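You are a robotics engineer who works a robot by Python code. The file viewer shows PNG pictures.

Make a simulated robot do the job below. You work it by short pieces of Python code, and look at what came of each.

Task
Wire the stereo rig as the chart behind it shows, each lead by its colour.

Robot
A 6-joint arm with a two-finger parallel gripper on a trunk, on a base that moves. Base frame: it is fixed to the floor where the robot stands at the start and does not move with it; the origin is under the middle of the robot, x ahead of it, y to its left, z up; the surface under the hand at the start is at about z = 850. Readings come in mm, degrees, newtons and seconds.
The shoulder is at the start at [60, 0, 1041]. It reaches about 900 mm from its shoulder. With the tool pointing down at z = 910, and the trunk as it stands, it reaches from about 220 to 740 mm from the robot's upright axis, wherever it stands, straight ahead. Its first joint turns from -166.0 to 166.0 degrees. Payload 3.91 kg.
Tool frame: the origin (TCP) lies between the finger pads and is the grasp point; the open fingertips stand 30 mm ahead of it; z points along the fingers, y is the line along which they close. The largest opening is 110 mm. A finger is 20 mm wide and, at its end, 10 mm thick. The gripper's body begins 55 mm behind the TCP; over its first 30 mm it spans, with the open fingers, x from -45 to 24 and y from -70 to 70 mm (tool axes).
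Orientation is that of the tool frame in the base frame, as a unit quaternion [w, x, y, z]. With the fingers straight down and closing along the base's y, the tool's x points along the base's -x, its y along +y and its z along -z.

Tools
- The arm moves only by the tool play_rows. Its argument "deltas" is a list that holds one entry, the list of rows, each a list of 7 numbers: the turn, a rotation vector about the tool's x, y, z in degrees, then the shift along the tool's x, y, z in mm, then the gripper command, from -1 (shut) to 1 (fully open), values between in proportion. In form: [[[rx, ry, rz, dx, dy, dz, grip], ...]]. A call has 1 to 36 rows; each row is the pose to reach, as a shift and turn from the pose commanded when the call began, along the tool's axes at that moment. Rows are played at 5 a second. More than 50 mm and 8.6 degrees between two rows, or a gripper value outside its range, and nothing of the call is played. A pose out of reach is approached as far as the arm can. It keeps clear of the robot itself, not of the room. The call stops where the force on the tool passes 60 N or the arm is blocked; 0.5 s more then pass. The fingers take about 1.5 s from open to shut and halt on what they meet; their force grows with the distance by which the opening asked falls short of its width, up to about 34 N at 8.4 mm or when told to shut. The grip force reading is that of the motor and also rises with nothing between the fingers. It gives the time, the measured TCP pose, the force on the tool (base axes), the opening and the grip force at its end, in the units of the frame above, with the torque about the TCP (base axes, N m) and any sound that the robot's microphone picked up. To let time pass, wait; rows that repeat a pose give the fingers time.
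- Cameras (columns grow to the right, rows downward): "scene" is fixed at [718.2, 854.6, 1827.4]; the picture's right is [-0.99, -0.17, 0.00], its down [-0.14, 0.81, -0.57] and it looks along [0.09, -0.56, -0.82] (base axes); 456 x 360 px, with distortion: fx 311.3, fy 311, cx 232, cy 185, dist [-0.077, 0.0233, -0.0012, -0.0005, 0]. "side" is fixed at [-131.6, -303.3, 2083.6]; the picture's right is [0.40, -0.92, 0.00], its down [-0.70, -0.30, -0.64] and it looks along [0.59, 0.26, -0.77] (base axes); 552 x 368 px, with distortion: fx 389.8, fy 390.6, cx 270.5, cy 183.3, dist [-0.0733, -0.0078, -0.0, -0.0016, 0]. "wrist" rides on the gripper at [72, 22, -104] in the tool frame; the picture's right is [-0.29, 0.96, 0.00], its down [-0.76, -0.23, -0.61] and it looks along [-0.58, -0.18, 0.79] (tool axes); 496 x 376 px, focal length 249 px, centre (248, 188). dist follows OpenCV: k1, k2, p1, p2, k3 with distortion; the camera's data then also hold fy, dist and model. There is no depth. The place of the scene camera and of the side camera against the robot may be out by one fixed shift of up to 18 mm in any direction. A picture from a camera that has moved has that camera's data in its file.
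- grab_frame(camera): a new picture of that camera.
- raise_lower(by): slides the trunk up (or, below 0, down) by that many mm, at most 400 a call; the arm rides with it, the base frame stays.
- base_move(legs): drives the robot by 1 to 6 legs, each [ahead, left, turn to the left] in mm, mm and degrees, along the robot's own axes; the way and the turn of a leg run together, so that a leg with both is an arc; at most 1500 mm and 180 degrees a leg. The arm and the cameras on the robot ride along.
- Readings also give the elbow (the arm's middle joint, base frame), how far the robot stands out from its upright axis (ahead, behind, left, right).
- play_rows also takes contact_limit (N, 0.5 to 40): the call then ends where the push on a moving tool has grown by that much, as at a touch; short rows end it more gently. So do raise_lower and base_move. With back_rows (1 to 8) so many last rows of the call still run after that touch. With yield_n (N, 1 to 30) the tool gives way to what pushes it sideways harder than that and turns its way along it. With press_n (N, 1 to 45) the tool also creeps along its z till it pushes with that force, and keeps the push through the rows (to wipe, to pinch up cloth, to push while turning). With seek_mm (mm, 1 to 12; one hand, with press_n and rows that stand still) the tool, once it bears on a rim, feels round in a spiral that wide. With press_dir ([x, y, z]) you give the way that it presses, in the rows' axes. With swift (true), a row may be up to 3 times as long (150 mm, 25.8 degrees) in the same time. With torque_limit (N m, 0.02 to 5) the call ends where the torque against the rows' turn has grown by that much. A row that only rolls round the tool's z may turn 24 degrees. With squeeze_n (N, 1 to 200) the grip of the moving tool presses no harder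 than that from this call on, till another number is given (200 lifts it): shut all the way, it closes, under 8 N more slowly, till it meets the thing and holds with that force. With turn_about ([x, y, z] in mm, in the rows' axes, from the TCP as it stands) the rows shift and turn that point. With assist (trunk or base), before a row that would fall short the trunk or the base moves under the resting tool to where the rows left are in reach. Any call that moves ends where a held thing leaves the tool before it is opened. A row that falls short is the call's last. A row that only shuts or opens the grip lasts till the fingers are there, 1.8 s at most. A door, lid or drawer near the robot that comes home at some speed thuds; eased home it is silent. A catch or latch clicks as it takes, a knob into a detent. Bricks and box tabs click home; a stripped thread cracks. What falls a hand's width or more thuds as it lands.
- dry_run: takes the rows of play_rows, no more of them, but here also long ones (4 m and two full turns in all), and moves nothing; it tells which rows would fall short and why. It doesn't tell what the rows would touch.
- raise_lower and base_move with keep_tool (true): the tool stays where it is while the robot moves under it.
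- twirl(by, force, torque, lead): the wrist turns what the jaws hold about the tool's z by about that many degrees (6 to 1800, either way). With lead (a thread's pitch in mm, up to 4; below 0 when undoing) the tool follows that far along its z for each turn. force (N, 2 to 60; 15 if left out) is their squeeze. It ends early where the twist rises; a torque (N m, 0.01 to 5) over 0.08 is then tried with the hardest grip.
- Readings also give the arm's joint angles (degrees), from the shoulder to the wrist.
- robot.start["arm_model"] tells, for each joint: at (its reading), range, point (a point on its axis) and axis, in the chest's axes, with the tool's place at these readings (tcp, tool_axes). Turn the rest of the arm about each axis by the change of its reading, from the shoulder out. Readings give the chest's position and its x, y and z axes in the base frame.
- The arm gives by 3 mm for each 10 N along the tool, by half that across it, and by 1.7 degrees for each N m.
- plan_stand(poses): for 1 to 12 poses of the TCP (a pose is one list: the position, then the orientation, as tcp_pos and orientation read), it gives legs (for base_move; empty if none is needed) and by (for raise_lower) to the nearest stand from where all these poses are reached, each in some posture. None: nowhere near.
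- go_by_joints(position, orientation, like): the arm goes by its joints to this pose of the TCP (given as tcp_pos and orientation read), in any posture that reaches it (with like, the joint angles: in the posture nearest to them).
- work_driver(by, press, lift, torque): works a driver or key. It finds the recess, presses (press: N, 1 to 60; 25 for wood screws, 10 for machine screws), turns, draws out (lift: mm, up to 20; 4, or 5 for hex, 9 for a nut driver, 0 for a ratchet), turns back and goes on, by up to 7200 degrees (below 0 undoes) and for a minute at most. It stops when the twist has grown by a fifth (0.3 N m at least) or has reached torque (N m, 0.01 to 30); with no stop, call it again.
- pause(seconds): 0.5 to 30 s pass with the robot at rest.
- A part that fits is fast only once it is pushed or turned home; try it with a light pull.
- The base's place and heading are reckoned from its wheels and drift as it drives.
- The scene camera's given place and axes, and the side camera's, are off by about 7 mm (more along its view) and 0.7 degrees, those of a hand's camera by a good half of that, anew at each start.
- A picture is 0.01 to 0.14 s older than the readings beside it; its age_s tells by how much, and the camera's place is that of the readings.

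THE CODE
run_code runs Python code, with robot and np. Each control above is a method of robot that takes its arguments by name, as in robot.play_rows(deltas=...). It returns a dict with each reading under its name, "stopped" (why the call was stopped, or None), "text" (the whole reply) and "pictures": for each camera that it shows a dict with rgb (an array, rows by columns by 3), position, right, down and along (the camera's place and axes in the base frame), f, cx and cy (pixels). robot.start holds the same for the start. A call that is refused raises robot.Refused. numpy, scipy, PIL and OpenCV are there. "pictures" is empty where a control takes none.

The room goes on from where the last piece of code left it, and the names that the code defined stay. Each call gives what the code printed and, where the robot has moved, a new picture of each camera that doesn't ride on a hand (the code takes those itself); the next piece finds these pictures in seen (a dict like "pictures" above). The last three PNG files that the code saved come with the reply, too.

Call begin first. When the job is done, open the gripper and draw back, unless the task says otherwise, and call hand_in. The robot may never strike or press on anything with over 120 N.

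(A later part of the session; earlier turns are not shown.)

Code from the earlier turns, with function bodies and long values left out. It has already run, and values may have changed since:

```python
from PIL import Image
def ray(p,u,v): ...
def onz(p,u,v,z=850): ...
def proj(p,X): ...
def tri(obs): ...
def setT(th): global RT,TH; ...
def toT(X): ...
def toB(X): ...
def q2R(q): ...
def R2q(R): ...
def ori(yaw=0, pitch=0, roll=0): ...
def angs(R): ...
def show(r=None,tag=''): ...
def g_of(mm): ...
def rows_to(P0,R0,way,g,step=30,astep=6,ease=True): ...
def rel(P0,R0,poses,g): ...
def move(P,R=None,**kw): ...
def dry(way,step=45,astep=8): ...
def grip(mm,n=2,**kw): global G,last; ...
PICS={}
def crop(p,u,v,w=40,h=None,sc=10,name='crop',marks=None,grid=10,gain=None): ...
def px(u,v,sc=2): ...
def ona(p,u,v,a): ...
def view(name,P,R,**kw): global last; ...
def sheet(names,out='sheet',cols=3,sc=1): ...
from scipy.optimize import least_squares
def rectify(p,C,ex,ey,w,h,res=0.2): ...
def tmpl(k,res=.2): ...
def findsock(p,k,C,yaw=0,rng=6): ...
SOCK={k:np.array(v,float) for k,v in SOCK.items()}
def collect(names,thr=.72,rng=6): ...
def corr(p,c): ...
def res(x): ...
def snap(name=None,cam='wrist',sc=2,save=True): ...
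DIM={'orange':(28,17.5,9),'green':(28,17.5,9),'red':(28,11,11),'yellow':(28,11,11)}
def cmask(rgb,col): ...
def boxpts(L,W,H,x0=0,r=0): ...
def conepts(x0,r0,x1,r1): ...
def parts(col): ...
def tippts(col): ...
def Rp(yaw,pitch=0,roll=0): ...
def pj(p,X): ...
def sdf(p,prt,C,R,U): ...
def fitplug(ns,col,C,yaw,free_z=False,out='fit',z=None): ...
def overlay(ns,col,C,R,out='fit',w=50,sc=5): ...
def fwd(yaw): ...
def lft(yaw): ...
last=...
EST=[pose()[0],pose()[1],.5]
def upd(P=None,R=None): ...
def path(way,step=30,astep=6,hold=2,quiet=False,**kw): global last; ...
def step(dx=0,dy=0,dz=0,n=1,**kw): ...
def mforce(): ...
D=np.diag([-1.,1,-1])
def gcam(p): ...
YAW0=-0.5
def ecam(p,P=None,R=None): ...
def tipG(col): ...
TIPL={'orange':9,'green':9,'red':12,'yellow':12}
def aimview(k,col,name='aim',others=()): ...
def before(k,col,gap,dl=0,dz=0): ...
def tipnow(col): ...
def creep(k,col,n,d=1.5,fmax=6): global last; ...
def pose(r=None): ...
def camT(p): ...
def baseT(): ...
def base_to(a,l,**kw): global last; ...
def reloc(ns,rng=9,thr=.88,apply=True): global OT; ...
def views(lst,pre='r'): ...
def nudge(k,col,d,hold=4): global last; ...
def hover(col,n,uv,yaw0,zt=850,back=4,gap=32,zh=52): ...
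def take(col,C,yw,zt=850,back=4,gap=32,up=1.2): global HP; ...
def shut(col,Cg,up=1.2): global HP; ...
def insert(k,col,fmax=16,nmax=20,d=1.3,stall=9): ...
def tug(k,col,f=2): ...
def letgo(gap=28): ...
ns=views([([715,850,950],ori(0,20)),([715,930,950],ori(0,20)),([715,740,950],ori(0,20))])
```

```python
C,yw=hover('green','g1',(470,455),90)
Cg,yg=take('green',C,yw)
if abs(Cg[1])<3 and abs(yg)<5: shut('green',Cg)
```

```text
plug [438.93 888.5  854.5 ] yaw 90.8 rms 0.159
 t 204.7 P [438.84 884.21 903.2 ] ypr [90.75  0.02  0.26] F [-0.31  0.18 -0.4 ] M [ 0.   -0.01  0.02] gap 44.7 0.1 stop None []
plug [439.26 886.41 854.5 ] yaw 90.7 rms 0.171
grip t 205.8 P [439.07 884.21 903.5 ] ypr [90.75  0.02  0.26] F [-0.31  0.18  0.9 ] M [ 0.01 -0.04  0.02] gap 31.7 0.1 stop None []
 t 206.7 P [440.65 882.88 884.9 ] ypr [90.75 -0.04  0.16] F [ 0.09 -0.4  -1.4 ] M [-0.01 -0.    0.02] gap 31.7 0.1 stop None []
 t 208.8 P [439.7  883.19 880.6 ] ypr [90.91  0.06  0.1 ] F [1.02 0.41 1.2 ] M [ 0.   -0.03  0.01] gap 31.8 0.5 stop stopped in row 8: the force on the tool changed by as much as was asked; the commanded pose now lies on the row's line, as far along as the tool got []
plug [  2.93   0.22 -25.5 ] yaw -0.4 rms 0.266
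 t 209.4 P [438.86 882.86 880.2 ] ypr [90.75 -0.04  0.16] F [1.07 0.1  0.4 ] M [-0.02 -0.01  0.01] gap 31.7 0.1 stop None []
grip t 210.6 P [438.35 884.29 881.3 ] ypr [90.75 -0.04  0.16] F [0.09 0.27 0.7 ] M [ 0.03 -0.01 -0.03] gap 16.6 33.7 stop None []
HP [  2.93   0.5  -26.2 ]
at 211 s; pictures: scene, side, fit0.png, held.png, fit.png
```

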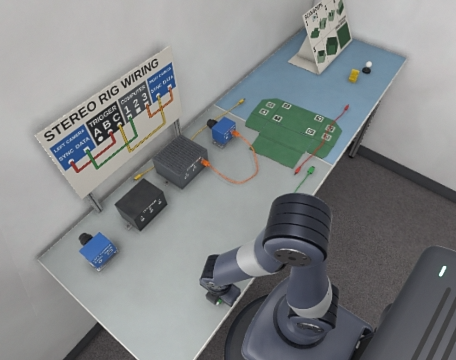

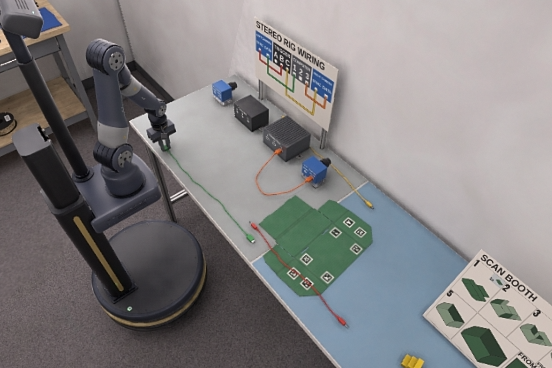

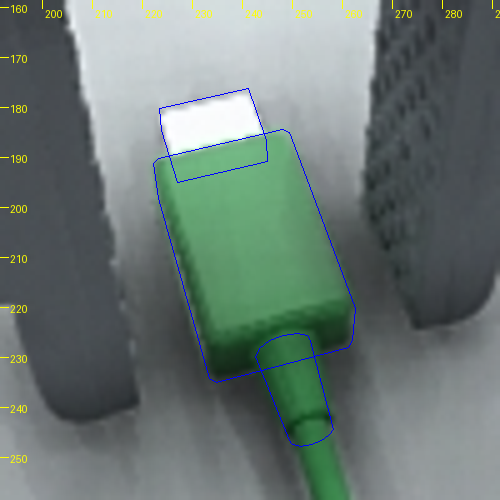

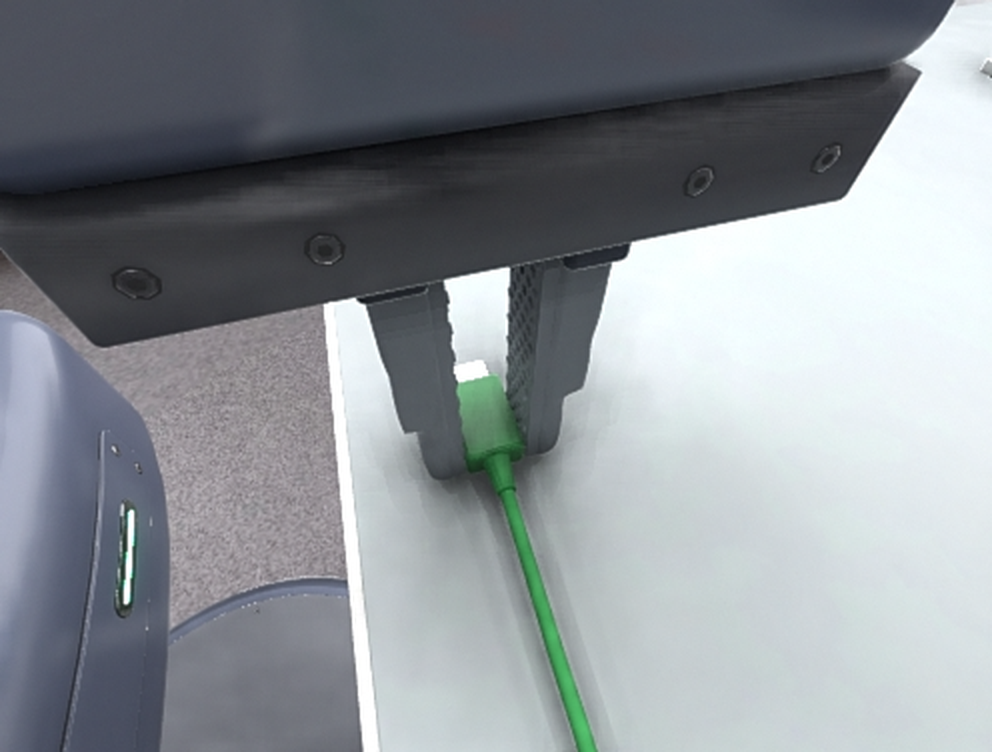

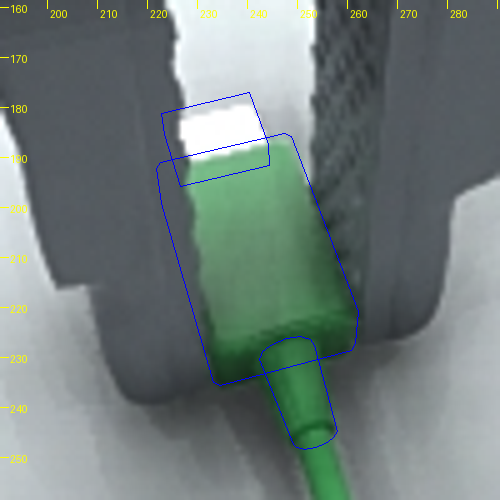

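```python
HP=np.array([2.7,.3,-26.6])
path([([440,890,905],ori(90)),([500,1090,910],ori(80)),([600,1100,915],ori(45)),([680,1020,922],ori(10)),([735,994,926],ori(YAW0))],step=18,astep=5)
move(before('LD','green',15),ori(YAW0),step=8,hold=2)
move(before('LD','green',5),ori(YAW0),step=5,hold=3)
aimview('LD','green',others=['LS','A']);snap('last');print(last['joint angles'])
```

```text
t 218.5 P [734.18 994.68 927.3 ] ypr [-0.61  0.31  0.19] F [-0.36 -0.18  0.1 ] M [-0.    0.01 -0.01] gap 16.6 33.8 stop None []
 t 219.7 P [761.5  991.16 925.  ] ypr [-0.61  0.19  0.17] F [ 0.31  0.27 -0.2 ] M [-0.   -0.01 -0.01] gap 16.6 33.6 stop None []
 t 220.8 P [771.09 992.82 926.9 ] ypr [-0.5  -0.2  -0.17] F [ 0.1  -0.63  0.2 ] M [-0.    0.04 -0.03] gap 16.6 34.0 stop None []
tip [796.44 992.61 899.69] socket-tip [ 4.99 -0.05 -0.12]
LD seen off by [0.  0.4 2.2] score 0.62  => need [4.99 0.35 2.08]
LS seen off by [ 0.  -0.2  2. ] score 0.97  => need [ 4.99 -0.25  1.88]
A seen off by [0.  2.6 2.2] score 0.97  => need [4.99 2.55 2.08]
[-18.9, 56.0, 0.0, 52.8, -0.1, 71.4, 19.5]
at 221 s; pictures: scene, side, aim.png, last.png
```

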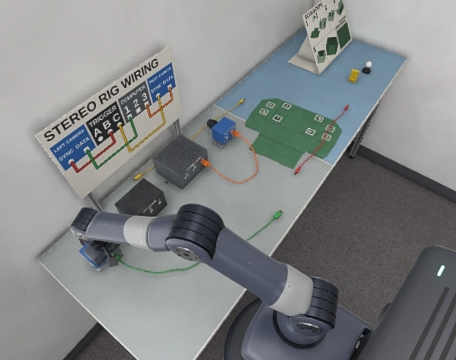

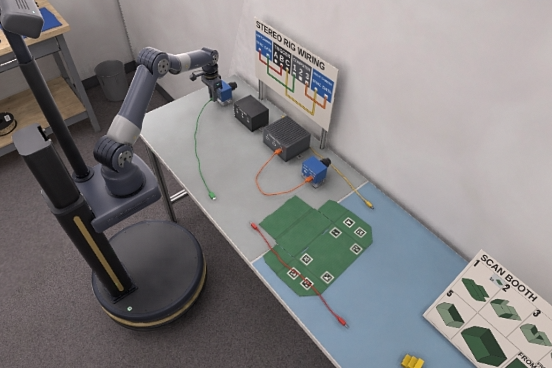

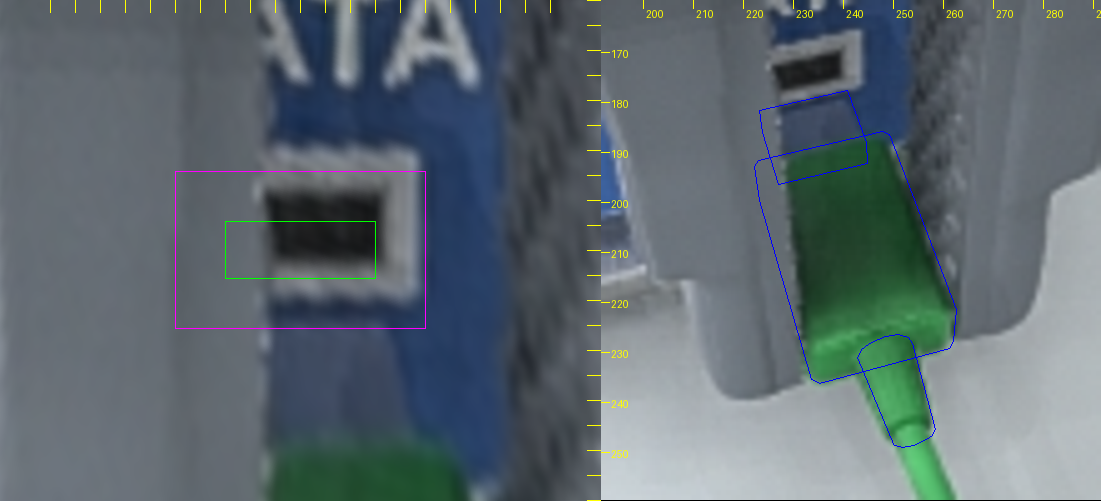

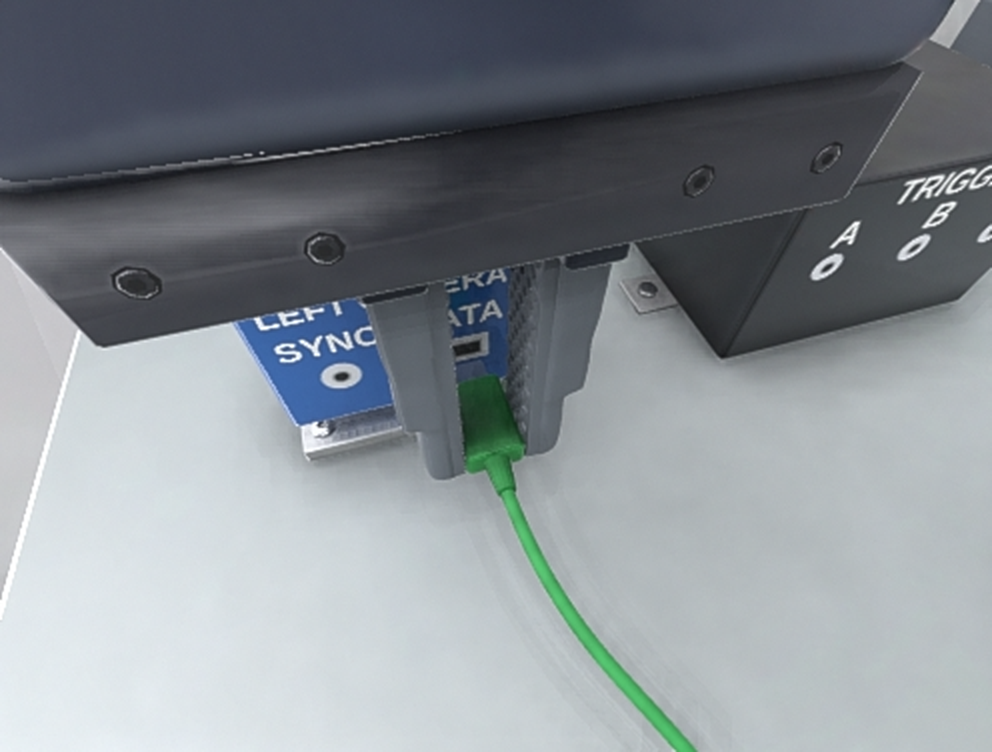

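```python
def pnp(k,col,ks):
    p=ecam(PICS['last']);ob=[]
    for kk in ks:
        u,v=pj(p,SOCK[kk][None])[0]
        if 10<u<486 and 10<v<366:
            uv,sc,_=findsock(p,kk,SOCK[kk],rng=5)
            if sc>.9: ob.append((kk,uv))
    f=least_squares(lambda x:np.r_[np.ravel([(pj(p,(SOCK[kk]+x)[None])[0]-uv)/.5 for kk,uv in ob]),x/[1.2,1.2,.7]],np.zeros(3))
    tip=EST[0]+pose()[1]@D@tipG(col);need=SOCK[k]+f.x-tip
    print('pnp',[o[0] for o in ob],f.x,'need',need);return need
nd=pnp('LD','green',['LS','A','B'])
step(dx=nd[0]-2,dy=nd[1],dz=nd[2])
ok=insert('LD','green');print(ok)
aimview('LD','green');
```

```text
pnp ['LS', 'A', 'B'] [1.4  0.06 0.35] need [6.39 0.01 0.24]
 t 221.5 P [775.48 992.6  927.9 ] ypr [-0.5  -0.2  -0.17] F [ 0.49  0.14 -0.7 ] M [-0.02 -0.    0.02] gap 16.6 34.0 stop None []
cmd [0.82 0.08 0.74] meas [-0.83  0.56  1.04] F [-0.02 -0.13  0.12] M [-0.03  0.02  0.02] ypr [-0.5  -0.2  -0.17] []
cmd [2.12 0.07 0.74] meas [ 1.04  0.97 -0.51] F [ 0.17  0.44 -1.16] M [-0.04  0.02  0.04] ypr [-0.5  -0.31 -0.19] []
cmd [3.42 0.05 0.48] meas [ 1.04  0.97 -0.51] F [-0.36  0.19 -1.66] M [0.01 0.07 0.05] ypr [-0.5  -0.31 -0.19] []
cmd [4.72 0.04 0.12] meas [3.91 0.42 0.99] F [-2.46 -0.13  0.51] M [-0.02  0.04 -0.01] ypr [-0.5  -0.31 -0.19] []
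cmd [6.02 0.03 0.12] meas [ 4.76 -0.47 -0.36] F [-3.95 -0.38  0.45] M [-0.01  0.08  0.02] ypr [-0.5  -0.42 -0.22] []
cmd [7.32 0.02 0.12] meas [ 4.26 -0.49  0.3 ] F [-6.31 -0.02  0.67] M [0.02 0.17 0.  ] ypr [-0.5  -0.53 -0.25] []
cmd [8.62 0.01 0.27] meas [ 4.74 -0.52  0.28] F [-6.9  -0.36  0.11] M [0.02 0.18 0.05] ypr [-0.5  -0.56 -0.14] []
cmd [ 9.92 -0.    0.27] meas [ 5.   -0.74 -0.45] F [-9.26 -0.99  0.02] M [-0.03  0.22 -0.02] ypr [-0.5  -0.86 -0.33] []
cmd [11.22 -0.16  0.27] meas [ 7.13 -0.02 -0.2 ] F [-11.22  -1.25   0.67] M [-0.05  0.25  0.02] ypr [-0.61 -0.97 -0.36] []
cmd [12.52 -0.36  0.41] meas [9.17 0.23 0.2 ] F [-10.13  -0.4    0.1 ] M [ 0.02  0.23 -0.02] ypr [-0.5  -0.53 -0.25] []
cmd [13.82 -0.37  0.41] meas [9.8 0.1 0.1] F [-9.1  -0.15  0.13] M [-0.02  0.2  -0.02] ypr [-0.5  -0.53 -0.25] ['heard: snap']
cmd [15.12 -0.39  0.41] meas [11.32 -0.24 -0.2 ] F [-8.95 -0.78  0.27] M [-0.02  0.25 -0.01] ypr [-0.5  -0.53 -0.25] []
cmd [16.42 -0.52  0.41] meas [11.35 -0.31 -0.2 ] F [-13.06  -0.8    1.3 ] M [-0.04  0.33 -0.02] ypr [-0.5  -0.75 -0.3 ] []
cmd [17.72 -0.65  0.7 ] meas [11.34 -0.34 -0.2 ] F [-16.52  -0.45   1.58] M [-0.01  0.38 -0.03] ypr [-0.61 -0.97 -0.36] []
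True
tip [818.73 991.74 899.88] socket-tip [-17.31   0.82  -0.31]
LD seen off by [ 0.  -1.  -0.4] score 0.02  => need [-17.31  -0.18  -0.71]
at 234 s; pictures: scene, side, aim.png
```

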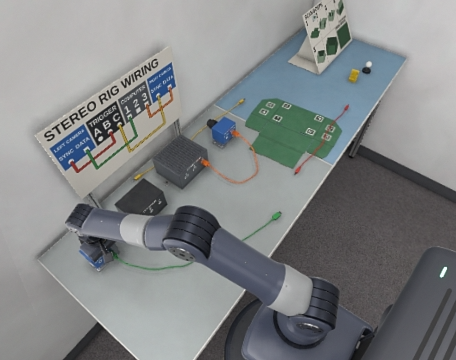

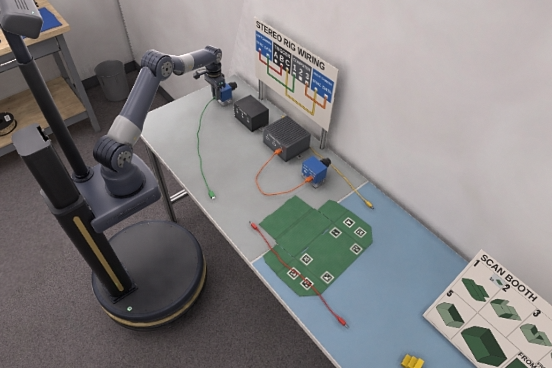

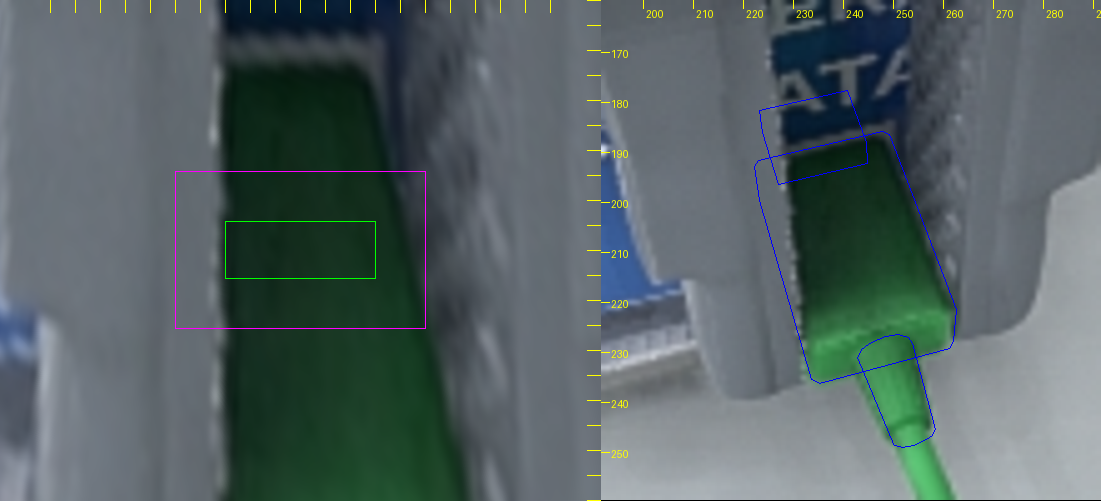

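```python
assert tug('LD','green')
letgo();grip(45)
def ext(cam,u,v,z=855): return onz(camT(seen[cam]),u,v,z)
print(ext('scene',277,215),ext('side',212,195))
path([([680,950,985],ori(-10)),([480,560,945],ori(-100))]);snap('g2');print(last['joint angles'])
```

```text
cmd [15.72 -0.7   1.02] meas [11.39 -0.29 -0.17] F [-11.81   0.97   0.47] M [ 0.    0.21 -0.01] ypr [-0.61 -0.67 -0.16] []
cmd [13.72 -0.58  1.11] meas [11.32 -0.24 -0.2 ] F [-8.27  0.63 -0.07] M [-0.02  0.21  0.02] ypr [-0.5  -0.53 -0.25] []
cmd [11.72 -0.51  1.1 ] meas [11.4  -0.22 -0.16] F [ 0.71  1.67 -2.81] M [ 0.03 -0.01  0.05] ypr [-0.39  0.03 -0.11] []
cmd [10.92 -0.31  0.53] meas [11.43 -0.34 -0.04] F [ 2.31  1.5  -1.62] M [ 0.06 -0.    0.02] ypr [-0.5   0.28 -0.17] []
cmd [13.12 -0.31  0.53] meas [11.34 -0.21 -0.21] F [-3.99  0.09  0.07] M [ 0.03  0.09 -0.03] ypr [-0.39 -0.31 -0.19] []
grip t 239.4 P [788.86 992.15 925.9 ] ypr [-0.39 -0.39 -0.33] F [0.35 0.85 1.3 ] M [-0.02  0.01  0.04] gap 27.9 0.1 stop None []
 t 240.7 P [787.47 992.01 966.6 ] ypr [-0.39 -0.28 -0.3 ] F [-0.14  0.49 -0.4 ] M [-0.02  0.01 -0.02] gap 27.9 0.0 stop None []
grip t 241.5 P [785.87 990.96 966.5 ] ypr [-0.61  0.11  0.03] F [ 0.36 -0.26  0.3 ] M [ 0.01 -0.   -0.03] gap 44.7 0.1 stop None []
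[446.68 559.5  855.  ] [458.4  571.32 855.  ]
 t 246.7 P [477.73 561.25 943.  ] ypr [-100.12   -0.31    0.41] F [ 1.02  0.41 -0.8 ] M [-0.02 -0.02  0.06] gap 44.7 0.1 stop None []
[41.9, 23.7, 0.0, 106.0, 0.6, 50.1, 58.0]
at 247 s; pictures: scene, side, g2.png
```

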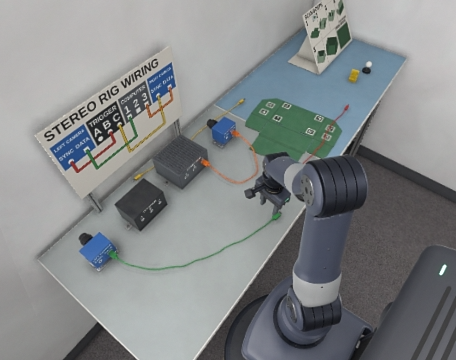

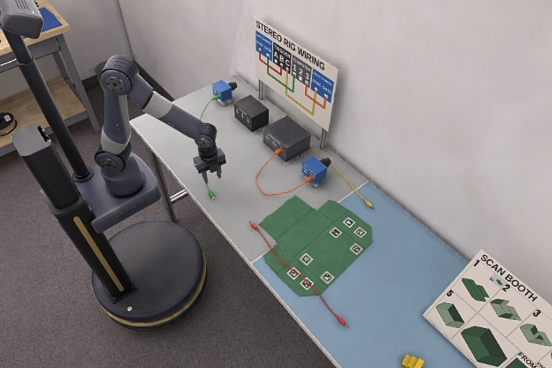

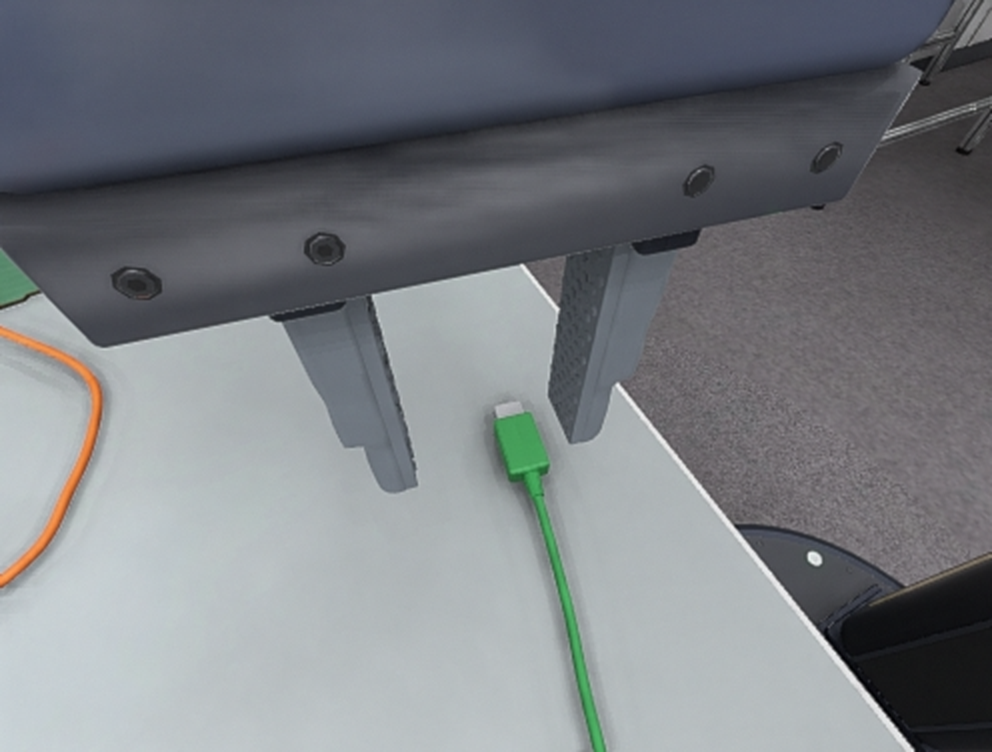

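```python
C,yw=hover('green','g2',(521,445),-103)
Cg,yg=take('green',C,yw)
assert abs(Cg[1])<3 and abs(yg)<5
shut('green',Cg)
P=EST[0].copy()
path([([P[0]+3,P[1]+8,905],ori(yw+5)),([520,600,912],ori(-65)),([620,620,920],ori(-20)),([735,619,926],ori(YAW0))],step=18,astep=5)
move(before('1','green',15),ori(YAW0),step=8,hold=2)
move(before('1','green',5),ori(YAW0),step=5,hold=3)
aimview('1','green',others=['2','C']);snap('last');nd=pnp('1','green',['2','C','B'])
```

```text
plug [450.58 542.96 854.5 ] yaw -102.1 rms 0.078
 t 247.9 P [448.39 548.56 899.3 ] ypr [-102.53   -0.21    0.1 ] F [-0.36 -0.18 -0.3 ] M [-0.02 -0.    0.01] gap 44.7 0.0 stop None []
  off by 4.4
plug [454.18 540.46 854.5 ] yaw -101.7 rms 0.07
grip t 248.7 P [448.65 548.48 899.  ] ypr [-102.53   -0.21    0.1 ] F [-0.19  1.25 -0.4 ] M [ 0.   -0.04  0.01] gap 31.7 0.1 stop None []
 t 249.6 P [455.12 545.73 883.5 ] ypr [-101.92   -0.      0.  ] F [-0.05  0.31  0.4 ] M [ 0.   -0.01  0.03] gap 31.7 0.1 stop None []
 t 251.5 P [456.51 545.43 879.8 ] ypr [-101.92   -0.      0.  ] F [-0.01  0.67  1.3 ] M [0.01 0.   0.01] gap 31.7 0.0 stop stopped in row 7: the force on the tool changed by as much as was asked; the commanded pose now lies on the row's line, as far along as the tool got []
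plug [  2.8   -1.71 -25.5 ] yaw -0.1 rms 0.075
 t 252.1 P [455.86 543.18 881.1 ] ypr [-101.92   -0.      0.  ] F [ 0.76  0.28 -0.8 ] M [ 0.04  0.02 -0.01] gap 31.7 0.1 stop None []
grip t 253.3 P [456.22 543.59 881.1 ] ypr [-101.92   -0.      0.  ] F [-0.32  0.62 -0.6 ] M [-0.   -0.04 -0.01] gap 16.9 33.9 stop None []
HP [  2.8   0.5 -26.2]
 t 259.8 P [731.97 619.06 926.6 ] ypr [-0.28  0.08  0.14] F [ 0.37 -0.71  0.8 ] M [ 0.01  0.02 -0.01] gap 16.9 34.3 stop None []
 t 261.1 P [758.53 619.43 926.6 ] ypr [-0.28  0.08  0.14] F [-0.27  0.31 -0.2 ] M [ 0.04 -0.02  0.02] gap 16.9 33.8 stop None []
 t 262.4 P [768.86 619.22 925.8 ] ypr [-0.28  0.08  0.14] F [-0.05  0.31  0.5 ] M [ 0.    0.   -0.01] gap 16.9 34.1 stop None []
tip [794.91 618.79 899.32] socket-tip [ 5.04 -0.55 -0.16]
1 seen off by [ 0.   0.  -0.8] score 0.61  => need [ 5.04 -0.55 -0.96]
2 seen off by [0. 0. 0.] score 0.55  => need [ 5.04 -0.55 -0.16]
pnp [] [0. 0. 0.] need [ 5.04 -0.55 -0.16]
at 262 s; pictures: scene, side, fit.png, aim.png, last.png
```

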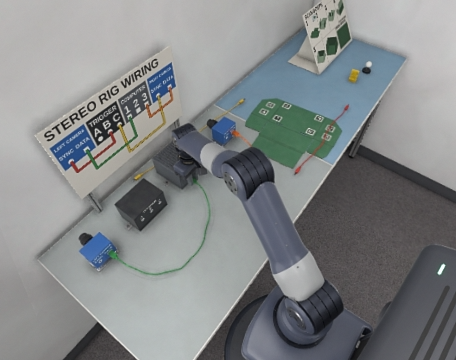

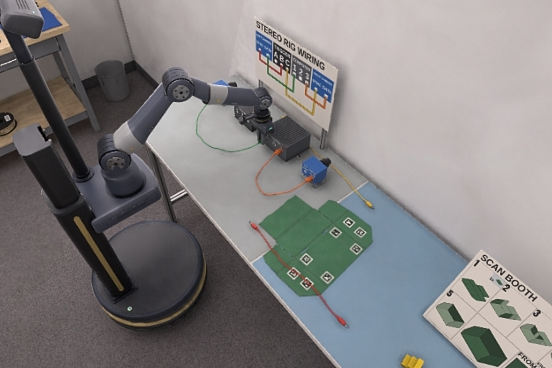

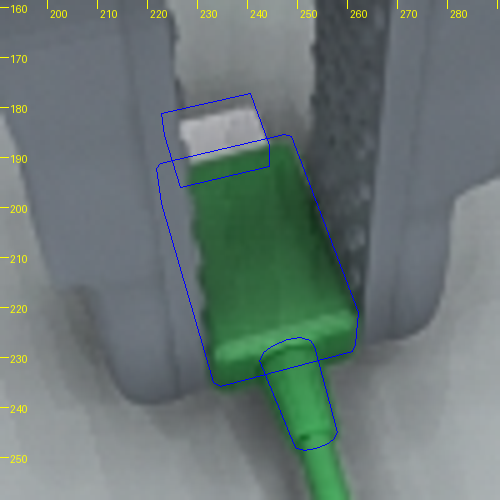

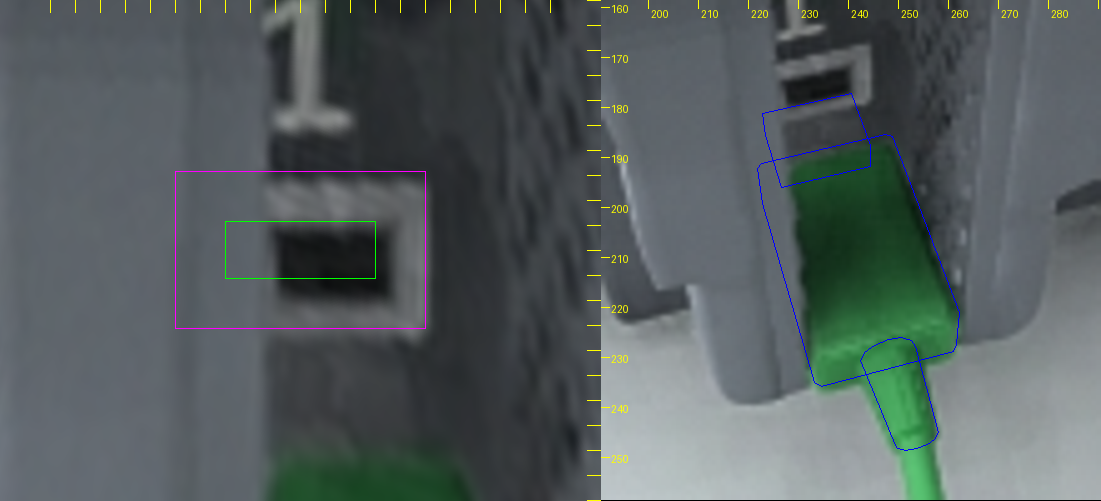

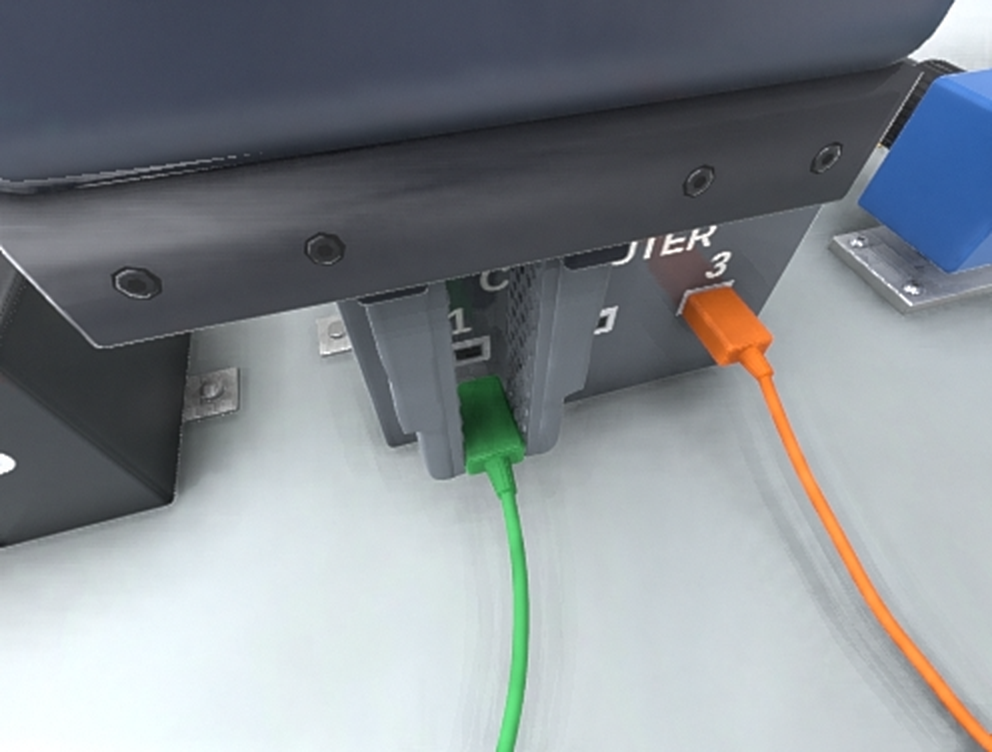

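```python
step(dx=2.5,dy=-.5,dz=-.2)
ok=insert('1','green');print(ok)
aimview('1','green');
```

```text
t 263.1 P [770.92 619.38 924.3 ] ypr [-0.28  0.08  0.14] F [ 1.08 -0.57  0.7 ] M [ 0.02  0.01 -0.02] gap 16.9 33.5 stop None []
cmd [-1.43  0.36 -0.32] meas [-0.76  0.79 -0.12] F [-0.16  0.13 -0.19] M [-0.01 -0.02  0.01] ypr [-0.28  0.08  0.14] []
cmd [-0.13  0.35 -0.32] meas [0.32 0.22 0.38] F [-0.05 -0.09 -0.06] M [ 0.02  0.03 -0.03] ypr [-0.28  0.08  0.14] []
cmd [ 1.17  0.34 -0.32] meas [1.31 0.28 0.43] F [-0.5  -0.09  0.19] M [-0.03  0.03 -0.01] ypr [-0.5   0.2   0.17] []
cmd [ 2.47  0.33 -0.32] meas [ 2.32 -0.53 -0.28] F [-2.22 -0.09 -0.62] M [ 0.    0.04 -0.03] ypr [-0.39 -0.05  0.22] []
cmd [ 3.77  0.31 -0.45] meas [ 4.56 -0.51  0.52] F [-3.46  0.29 -0.43] M [-0.    0.09 -0.02] ypr [-0.39 -0.05  0.22] []
cmd [ 5.07  0.3  -0.45] meas [ 4.81 -0.52  0.52] F [-5.55  0.79 -0.01] M [0.02 0.11 0.02] ypr [-0.28 -0.28  0.17] []
cmd [ 6.37  0.41 -0.45] meas [ 4.95 -0.57  0.52] F [-6.27  0.24  0.21] M [0.04 0.12 0.01] ypr [-0.28 -0.28  0.17] []
cmd [ 7.67  0.4  -0.45] meas [4.11 0.21 0.21] F [-8.51  0.16  0.29] M [ 0.01  0.22 -0.02] ypr [-0.28 -0.53  0.23] []
cmd [ 8.97  0.39 -0.45] meas [4.38 0.13 0.21] F [-9.08  0.66  0.61] M [0.05 0.24 0.01] ypr [-0.28 -0.53  0.23] []
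cmd [10.27  0.47 -0.32] meas [ 7.01 -0.38  0.8 ] F [-11.57   1.29   0.96] M [0.03 0.24 0.  ] ypr [-0.28 -0.55  0.34] []
cmd [11.57  0.65 -0.11] meas [ 9.25  1.11 -0.28] F [-9.44  0.22  0.36] M [-0.02  0.21 -0.02] ypr [-0.28 -0.5   0.11] []
cmd [12.87  0.64 -0.11] meas [ 9.94 -0.22 -0.08] F [-9.04 -0.63  0.71] M [-0.    0.18 -0.02] ypr [-0.28 -0.5   0.11] ['heard: snap']
cmd [14.17  0.54  0.05] meas [10.45 -0.22 -0.15] F [-10.67  -0.53  -1.47] M [ 0.02  0.26 -0.01] ypr [-0.39 -0.67  0.31] []
cmd [15.47  0.52 -0.27] meas [10.43 -0.17 -0.06] F [-13.57   1.17   0.47] M [0.07 0.3  0.03] ypr [-0.39 -0.69  0.42] []
cmd [16.77  0.69 -0.27] meas [10.6   0.56  0.55] F [-17.05  -0.55   0.88] M [-0.01  0.38  0.01] ypr [-0.39 -0.89  0.25] []
True
tip [816.29 619.02 898.47] socket-tip [-16.34  -0.78   0.69]
1 seen off by [ 0.   0.8 -4. ] score 0.03  => need [-16.34   0.02  -3.31]
at 277 s; pictures: scene, side, aim.png
```

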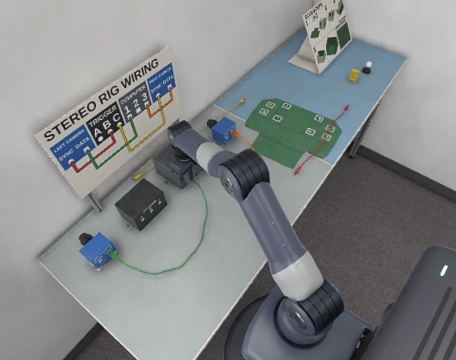

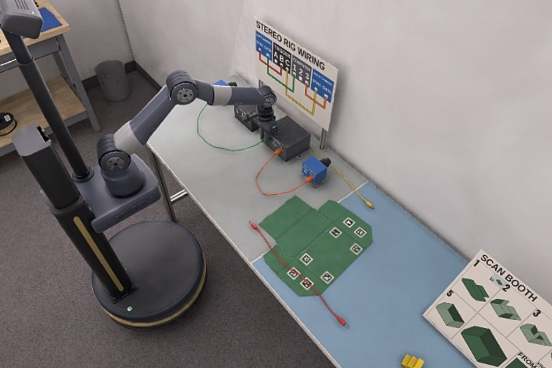

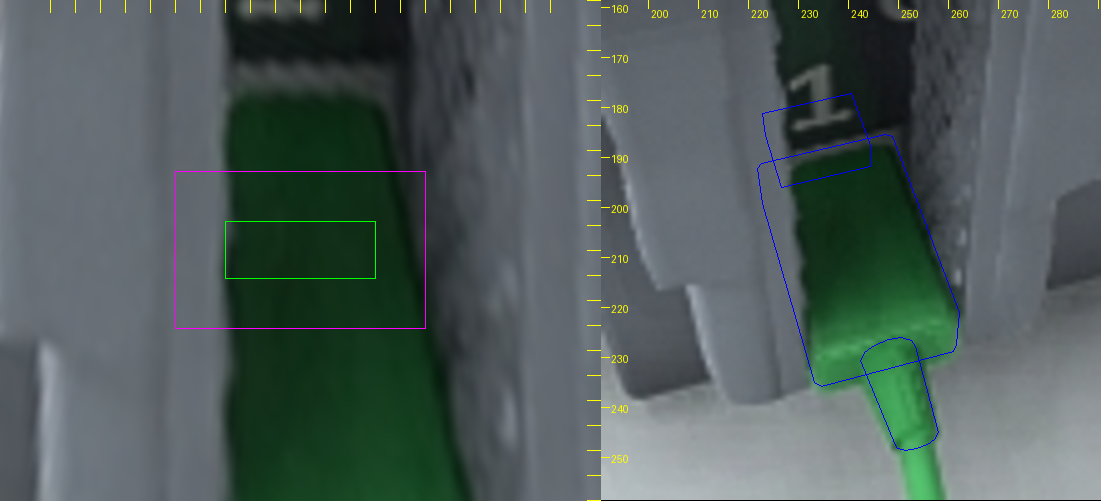

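```python
assert tug('1','green')
letgo();grip(45)
path([([680,600,990],ori(10)),([480,330,960],ori(80))]);snap('r1');print(last['joint angles'])
move([470,335,920],ori(40,10));snap('r2')
```

```text
cmd [14.77  0.62 -0.1 ] meas [10.64  0.44  0.57] F [-12.27  -0.63   0.11] M [-0.03  0.26  0.02] ypr [-0.39 -0.61  0.09] []
cmd [12.77  0.55 -0.08] meas [10.66  0.58  0.62] F [-7.34  0.28  0.19] M [0.   0.13 0.  ] ypr [-0.25 -0.28  0.17] []
cmd [10.77  0.58 -0.04] meas [10.61  0.6   0.66] F [-4.53  1.24  0.21] M [0.04 0.1  0.02] ypr [-0.25 -0.19  0.31] []
cmd [9.97 0.73 0.  ] meas [10.69  0.44  0.63] F [-2.7  -0.09  0.06] M [ 0.03  0.06 -0.03] ypr [-0.39 -0.03  0.11] []
cmd [9.17 0.72 0.02] meas [10.54  0.49  0.52] F [ 0.82 -0.7  -0.46] M [-0.03  0.02 -0.05] ypr [-0.5  -0.05  0.22] []
cmd [ 8.37  0.63 -0.08] meas [10.65  0.6   0.72] F [ 3.61  0.13 -1.07] M [ 0.01 -0.02  0.  ] ypr [-0.25  0.39  0.33] []
cmd [10.57  0.63 -0.08] meas [10.58  0.45  0.62] F [-1.93  0.23 -0.42] M [ 0.02  0.04 -0.03] ypr [-0.39 -0.05  0.22] []
grip t 283.7 P [786.31 618.73 926.6 ] ypr [-0.39  0.3  -0.28] F [ 0.35  0.85 -0.2 ] M [ 0.04 -0.    0.02] gap 27.9 0.0 stop None []
 t 285.0 P [783.6  617.45 966.2 ] ypr [-0.39  0.3  -0.28] F [-0.32  0.4   0.3 ] M [-0.02 -0.   -0.01] gap 27.9 0.0 stop None []
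grip t 286.0 P [782.2  617.97 965.7 ] ypr [-0.39  0.17 -0.2 ] F [ 0.   -0.45  0.4 ] M [-0.01  0.02  0.02] gap 44.7 0.1 stop None []
 t 290.5 P [479.93 329.74 957.9 ] ypr [79.77  0.26  0.26] F [ 0.05 -0.09  0.9 ] M [ 0.   -0.02  0.02] gap 44.7 0.0 stop None []
[60.1, 46.0, 0.0, 65.7, 0.1, 68.7, -139.8]
 t 292.3 P [468.47 335.66 920.5 ] ypr [39.8  10.2   0.37] F [ 0.5  -0.76  0.2 ] M [ 0.03  0.01 -0.03] gap 44.7 0.0 stop None []
at 292 s; pictures: scene, side, r1.png, r2.png
```

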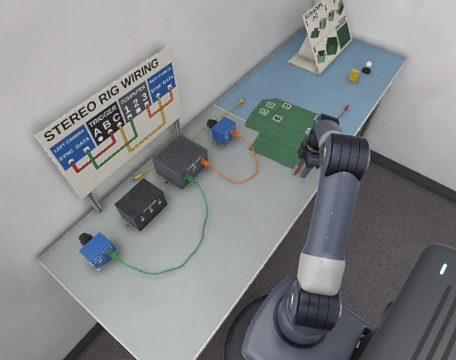

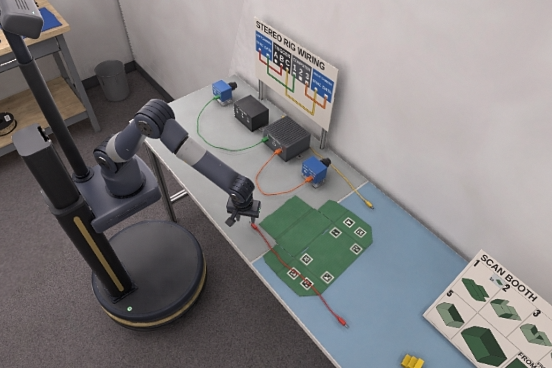

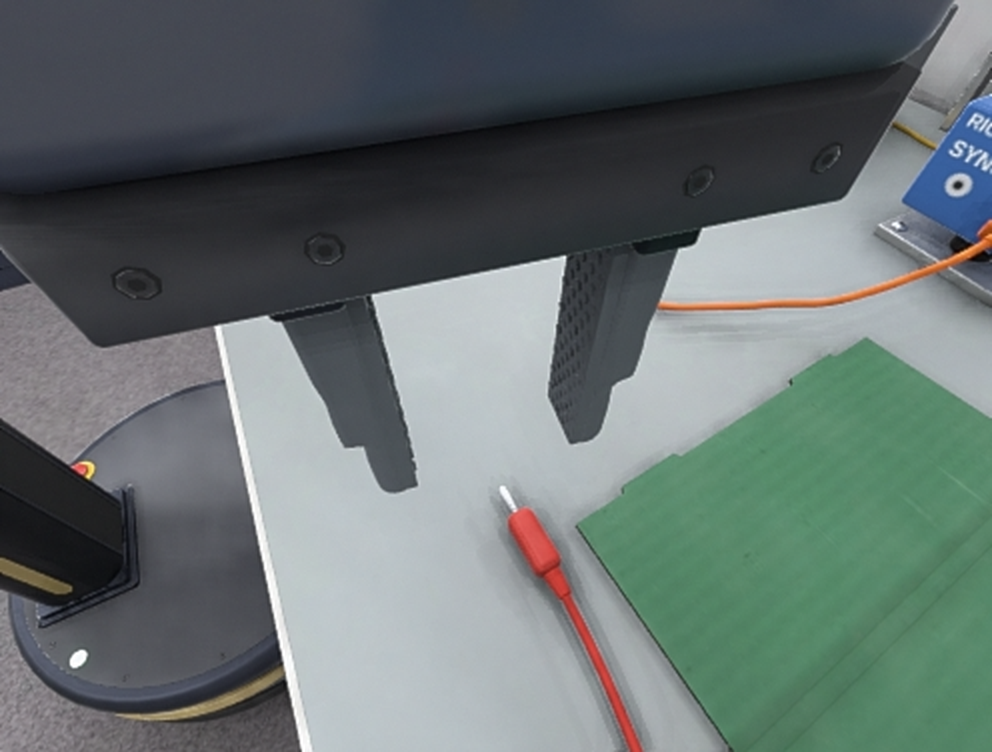

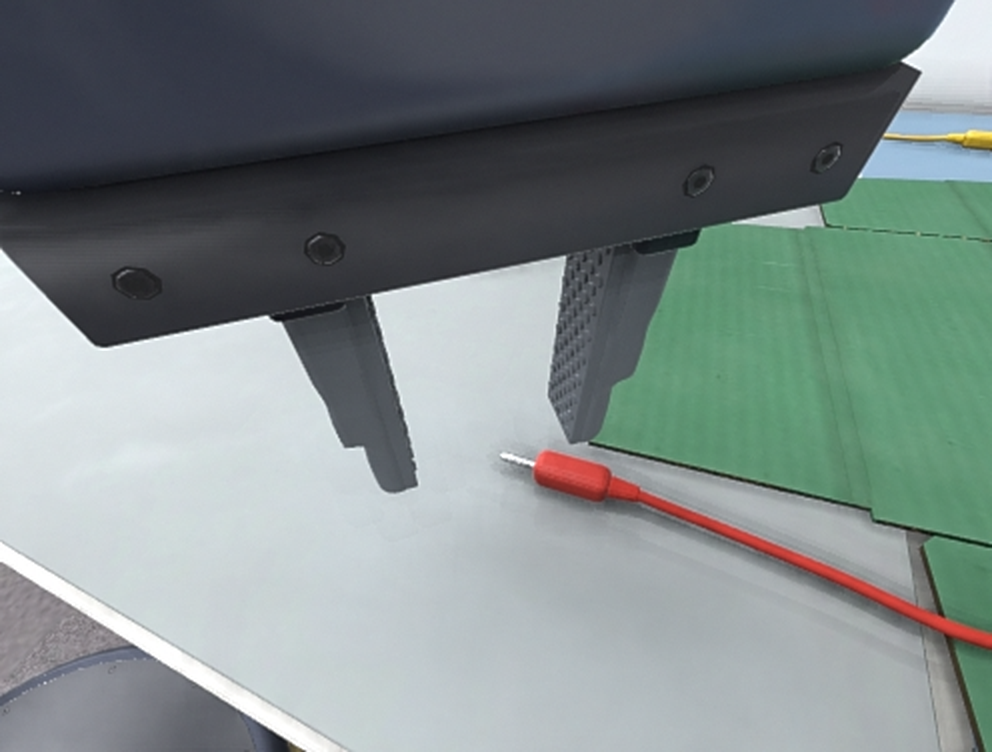

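```python
move([485,325,908],ori(92,0));snap('r3',save=False)
ims=[]
X0,_=tri([(PICS['r1'],*px(535,541)),(PICS['r2'],*px(573,476))]);print(X0,_)
for n in ['r1','r2','r3']:
    p=PICS[n];u,v=proj(p,X0)[0]
    ims.append(np.array(crop(p,u,v,44,sc=6,name=None)))
Image.fromarray(np.hstack(ims)).save('sheet.png')
print('tip',tri([(PICS['r1'],*px(502,486)),(PICS['r2'],*px(500,455))]))
print('card',onz(PICS['r1'],*px(576,526),853),onz(PICS['r1'],*px(727,750),853),onz(PICS['r2'],*px(590,442),853),onz(PICS['r2'],*px(870,508),853))
def rbox(L,W,H,r,re=1.):
    t=np.linspace(0,np.pi/2,4);o=[]
    for sy in(-1,1):
        for sz in(-1,1):
            for x,s in((L/2,re),(L/2-re,0)):
                for sx in(-1,1): o+=[[sx*x,sy*(W/2-r+(r-s)*np.cos(a)),sz*(H/2-r+(r-s)*np.sin(a))] for a in t]
    return np.array(o)
data=[]
V,U=np.mgrid[0:376,0:496];UV=np.c_[U.ravel(),V.ravel()].astype(float)
for n in ['r1','r2','r3']:
    p=PICS[n];sel=sdf(p,[boxpts(42,22,14)],X0,Rp(92),UV)<0;data.append((p,UV[sel],cmask(p['rgb'],'red').ravel()[sel]))
def rs(x):
    prt=[rbox(x[4],x[5],x[5],x[6]),conepts(-x[4]/2,3.3,-x[4]/2-10,2.5),conepts(-20,2,-40,2)]
    e=np.r_[0,0,0,x[7:]].reshape(3,3)
    return np.r_[np.concatenate([1/(1+np.exp(np.clip(sdf(p,prt,x[:3]+e[i],Rp(x[3]),U)/.5,-30,30)))-m for i,(p,U,m) in enumerate(data)]),x[7:]*.5]
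f=least_squares(rs,np.r_[X0,92,25,11,3,np.zeros(6)]);print(f.x,np.sqrt(np.mean(f.fun**2)))
```

```text
t 294.8 P [485.07 326.08 906.4 ] ypr [91.99  0.1  -0.06] F [-0.63 -0.1  -0.4 ] M [0.01 0.02 0.02] gap 44.7 0.1 stop None []
[493.61 316.63 851.48] [0.19328107150310986, 0.19328107150303972]
tip (array([492.83, 345.54, 851.33]), [0.7170448005055113, 0.7170448005055794])
card [511.76 313.72 853.  ] [515.2  227.35 853.  ] [510.47 315.12 853.  ] [515.87 220.12 853.  ]
[489.66 312.57 865.69  91.27  24.36  10.68   3.26  -4.64   2.68  -1.73   1.33   0.48   0.75] 0.08857641790106353
at 295 s; pictures: scene, side, sheet.png
```

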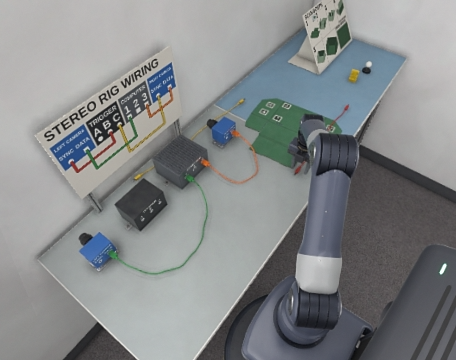

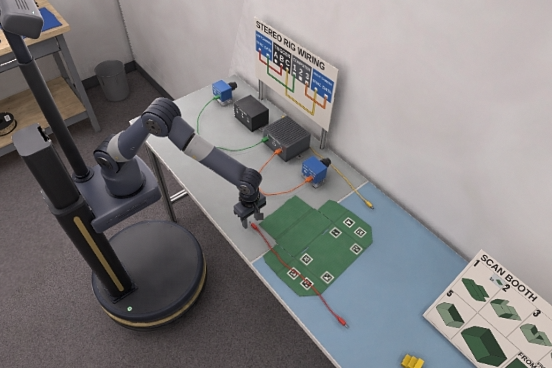

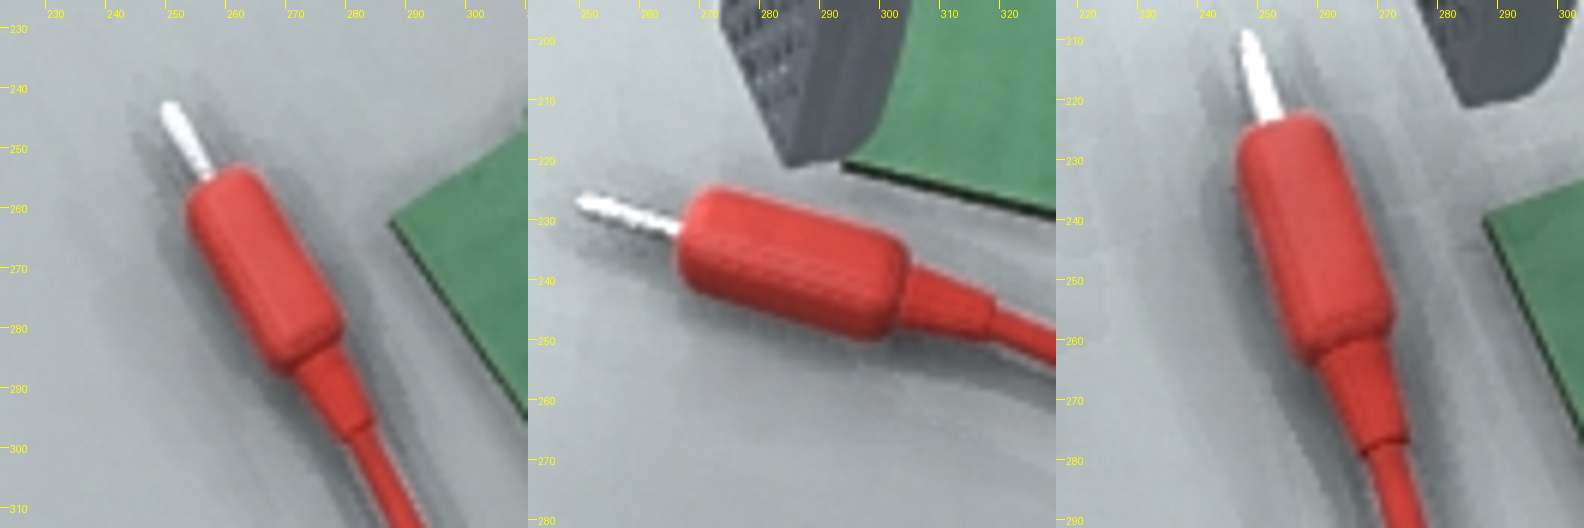

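```python
def rs(x):
    prt=[rbox(x[4],x[5],x[5],x[6],1.5),conepts(-x[4]/2,x[13],-x[4]/2-12,2.7),conepts(-20,2.1,-40,2.1)]
    e=np.r_[0,0,0,x[7:13]].reshape(3,3);c=np.array([x[0],x[1],850+x[5]/2])
    return np.r_[np.concatenate([1/(1+np.exp(np.clip(sdf(p,prt,c+e[i],Rp(x[3]),U)/.5,-30,30)))-m for i,(p,U,m) in enumerate(data)]),x[7:13]*.5]
f=least_squares(rs,np.r_[X0,92,26,11,3,np.zeros(6),4]);print(f.x,np.sqrt(np.mean(f.fun**2)))
for n,uv in (('r1',(250.3,242.3)),('r2',(249.5,227)),('r3',(248,208.5))): print(onz(PICS[n],*uv,855.7))
print(onz(PICS['r3'],287.5,239.5,853))
```

```text
[   491.88    315.62 -39644.88     91.25     25.57     11.55      3.78     -0.82      1.39     -0.35      0.74      2.19      0.77      4.36] 0.05817151463109489
[491.56 343.5  855.7 ]
[490.19 345.   855.7 ]
[492.45 346.82 855.7 ]
[512.82 317.01 853.  ]
at 295 s; pictures: none, as the robot has not moved
```

```python
for c in('red','yellow'): DIM[c]=(25.6,11.5,11.5);TIPL[c]=15
def parts(col):
    L,W,H=DIM[col]
    if col in('red','yellow'): return [rbox(L,W,H,3.8,1.5),conepts(-L/2,4.3,-L/2-12,2.7)]
    return [boxpts(L,W,H,r=.7),conepts(-L/2,3.3,-L/2-11,2.5)]
def tippts(col):
    L,W,H=DIM[col]
    return boxpts(9,12,4.5,L/2+4.5) if col in('orange','green') else conepts(L/2,1.75,L/2+15,1.75)
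C,yw=hover('red','r3',(520,485),91.3,back=3,zh=48)
Cg,yg=take('red',C+lft(yw)*.7,yw,back=3,gap=19)
snap('last');
```

```text
plug [492.76 318.2  855.75] yaw 91.1 rms 0.056
 t 295.7 P [490.36 315.99 898.3 ] ypr [91.17  0.04 -0.16] F [ 0.18  0.31 -0.8 ] M [-0.01  0.    0.02] gap 44.7 0.1 stop None []
plug [492.39 314.48 855.75] yaw 91.2 rms 0.058
grip t 296.7 P [490.23 316.03 898.7 ] ypr [91.17  0.1  -0.06] F [ 0.45  0.   -0.3 ] M [ 0.02  0.01 -0.01] gap 18.8 0.0 stop None []
 t 297.6 P [490.5  311.34 886.1 ] ypr [91.17  0.1  -0.06] F [-0.49 -0.36  0.5 ] M [-0.03  0.03 -0.02] gap 18.8 0.1 stop None []
 t 300.0 P [490.41 311.74 880.  ] ypr [91.17  0.1  -0.06] F [0.04 0.13 0.3 ] M [-0.01 -0.    0.  ] gap 18.8 0.0 stop stopped in row 9: the force on the tool changed by as much as was asked; the commanded pose now lies on the row's line, as far along as the tool got []
plug [  3.33  -1.6  -24.25] yaw 0.3 rms 0.09
 t 300.6 P [491.34 311.88 881.1 ] ypr [91.17  0.1  -0.06] F [ 0.14 -0.49 -0.1 ] M [-0.   -0.01  0.01] gap 18.8 0.1 stop None []
at 301 s; pictures: scene, side, h.png, fit0.png, last.png
```

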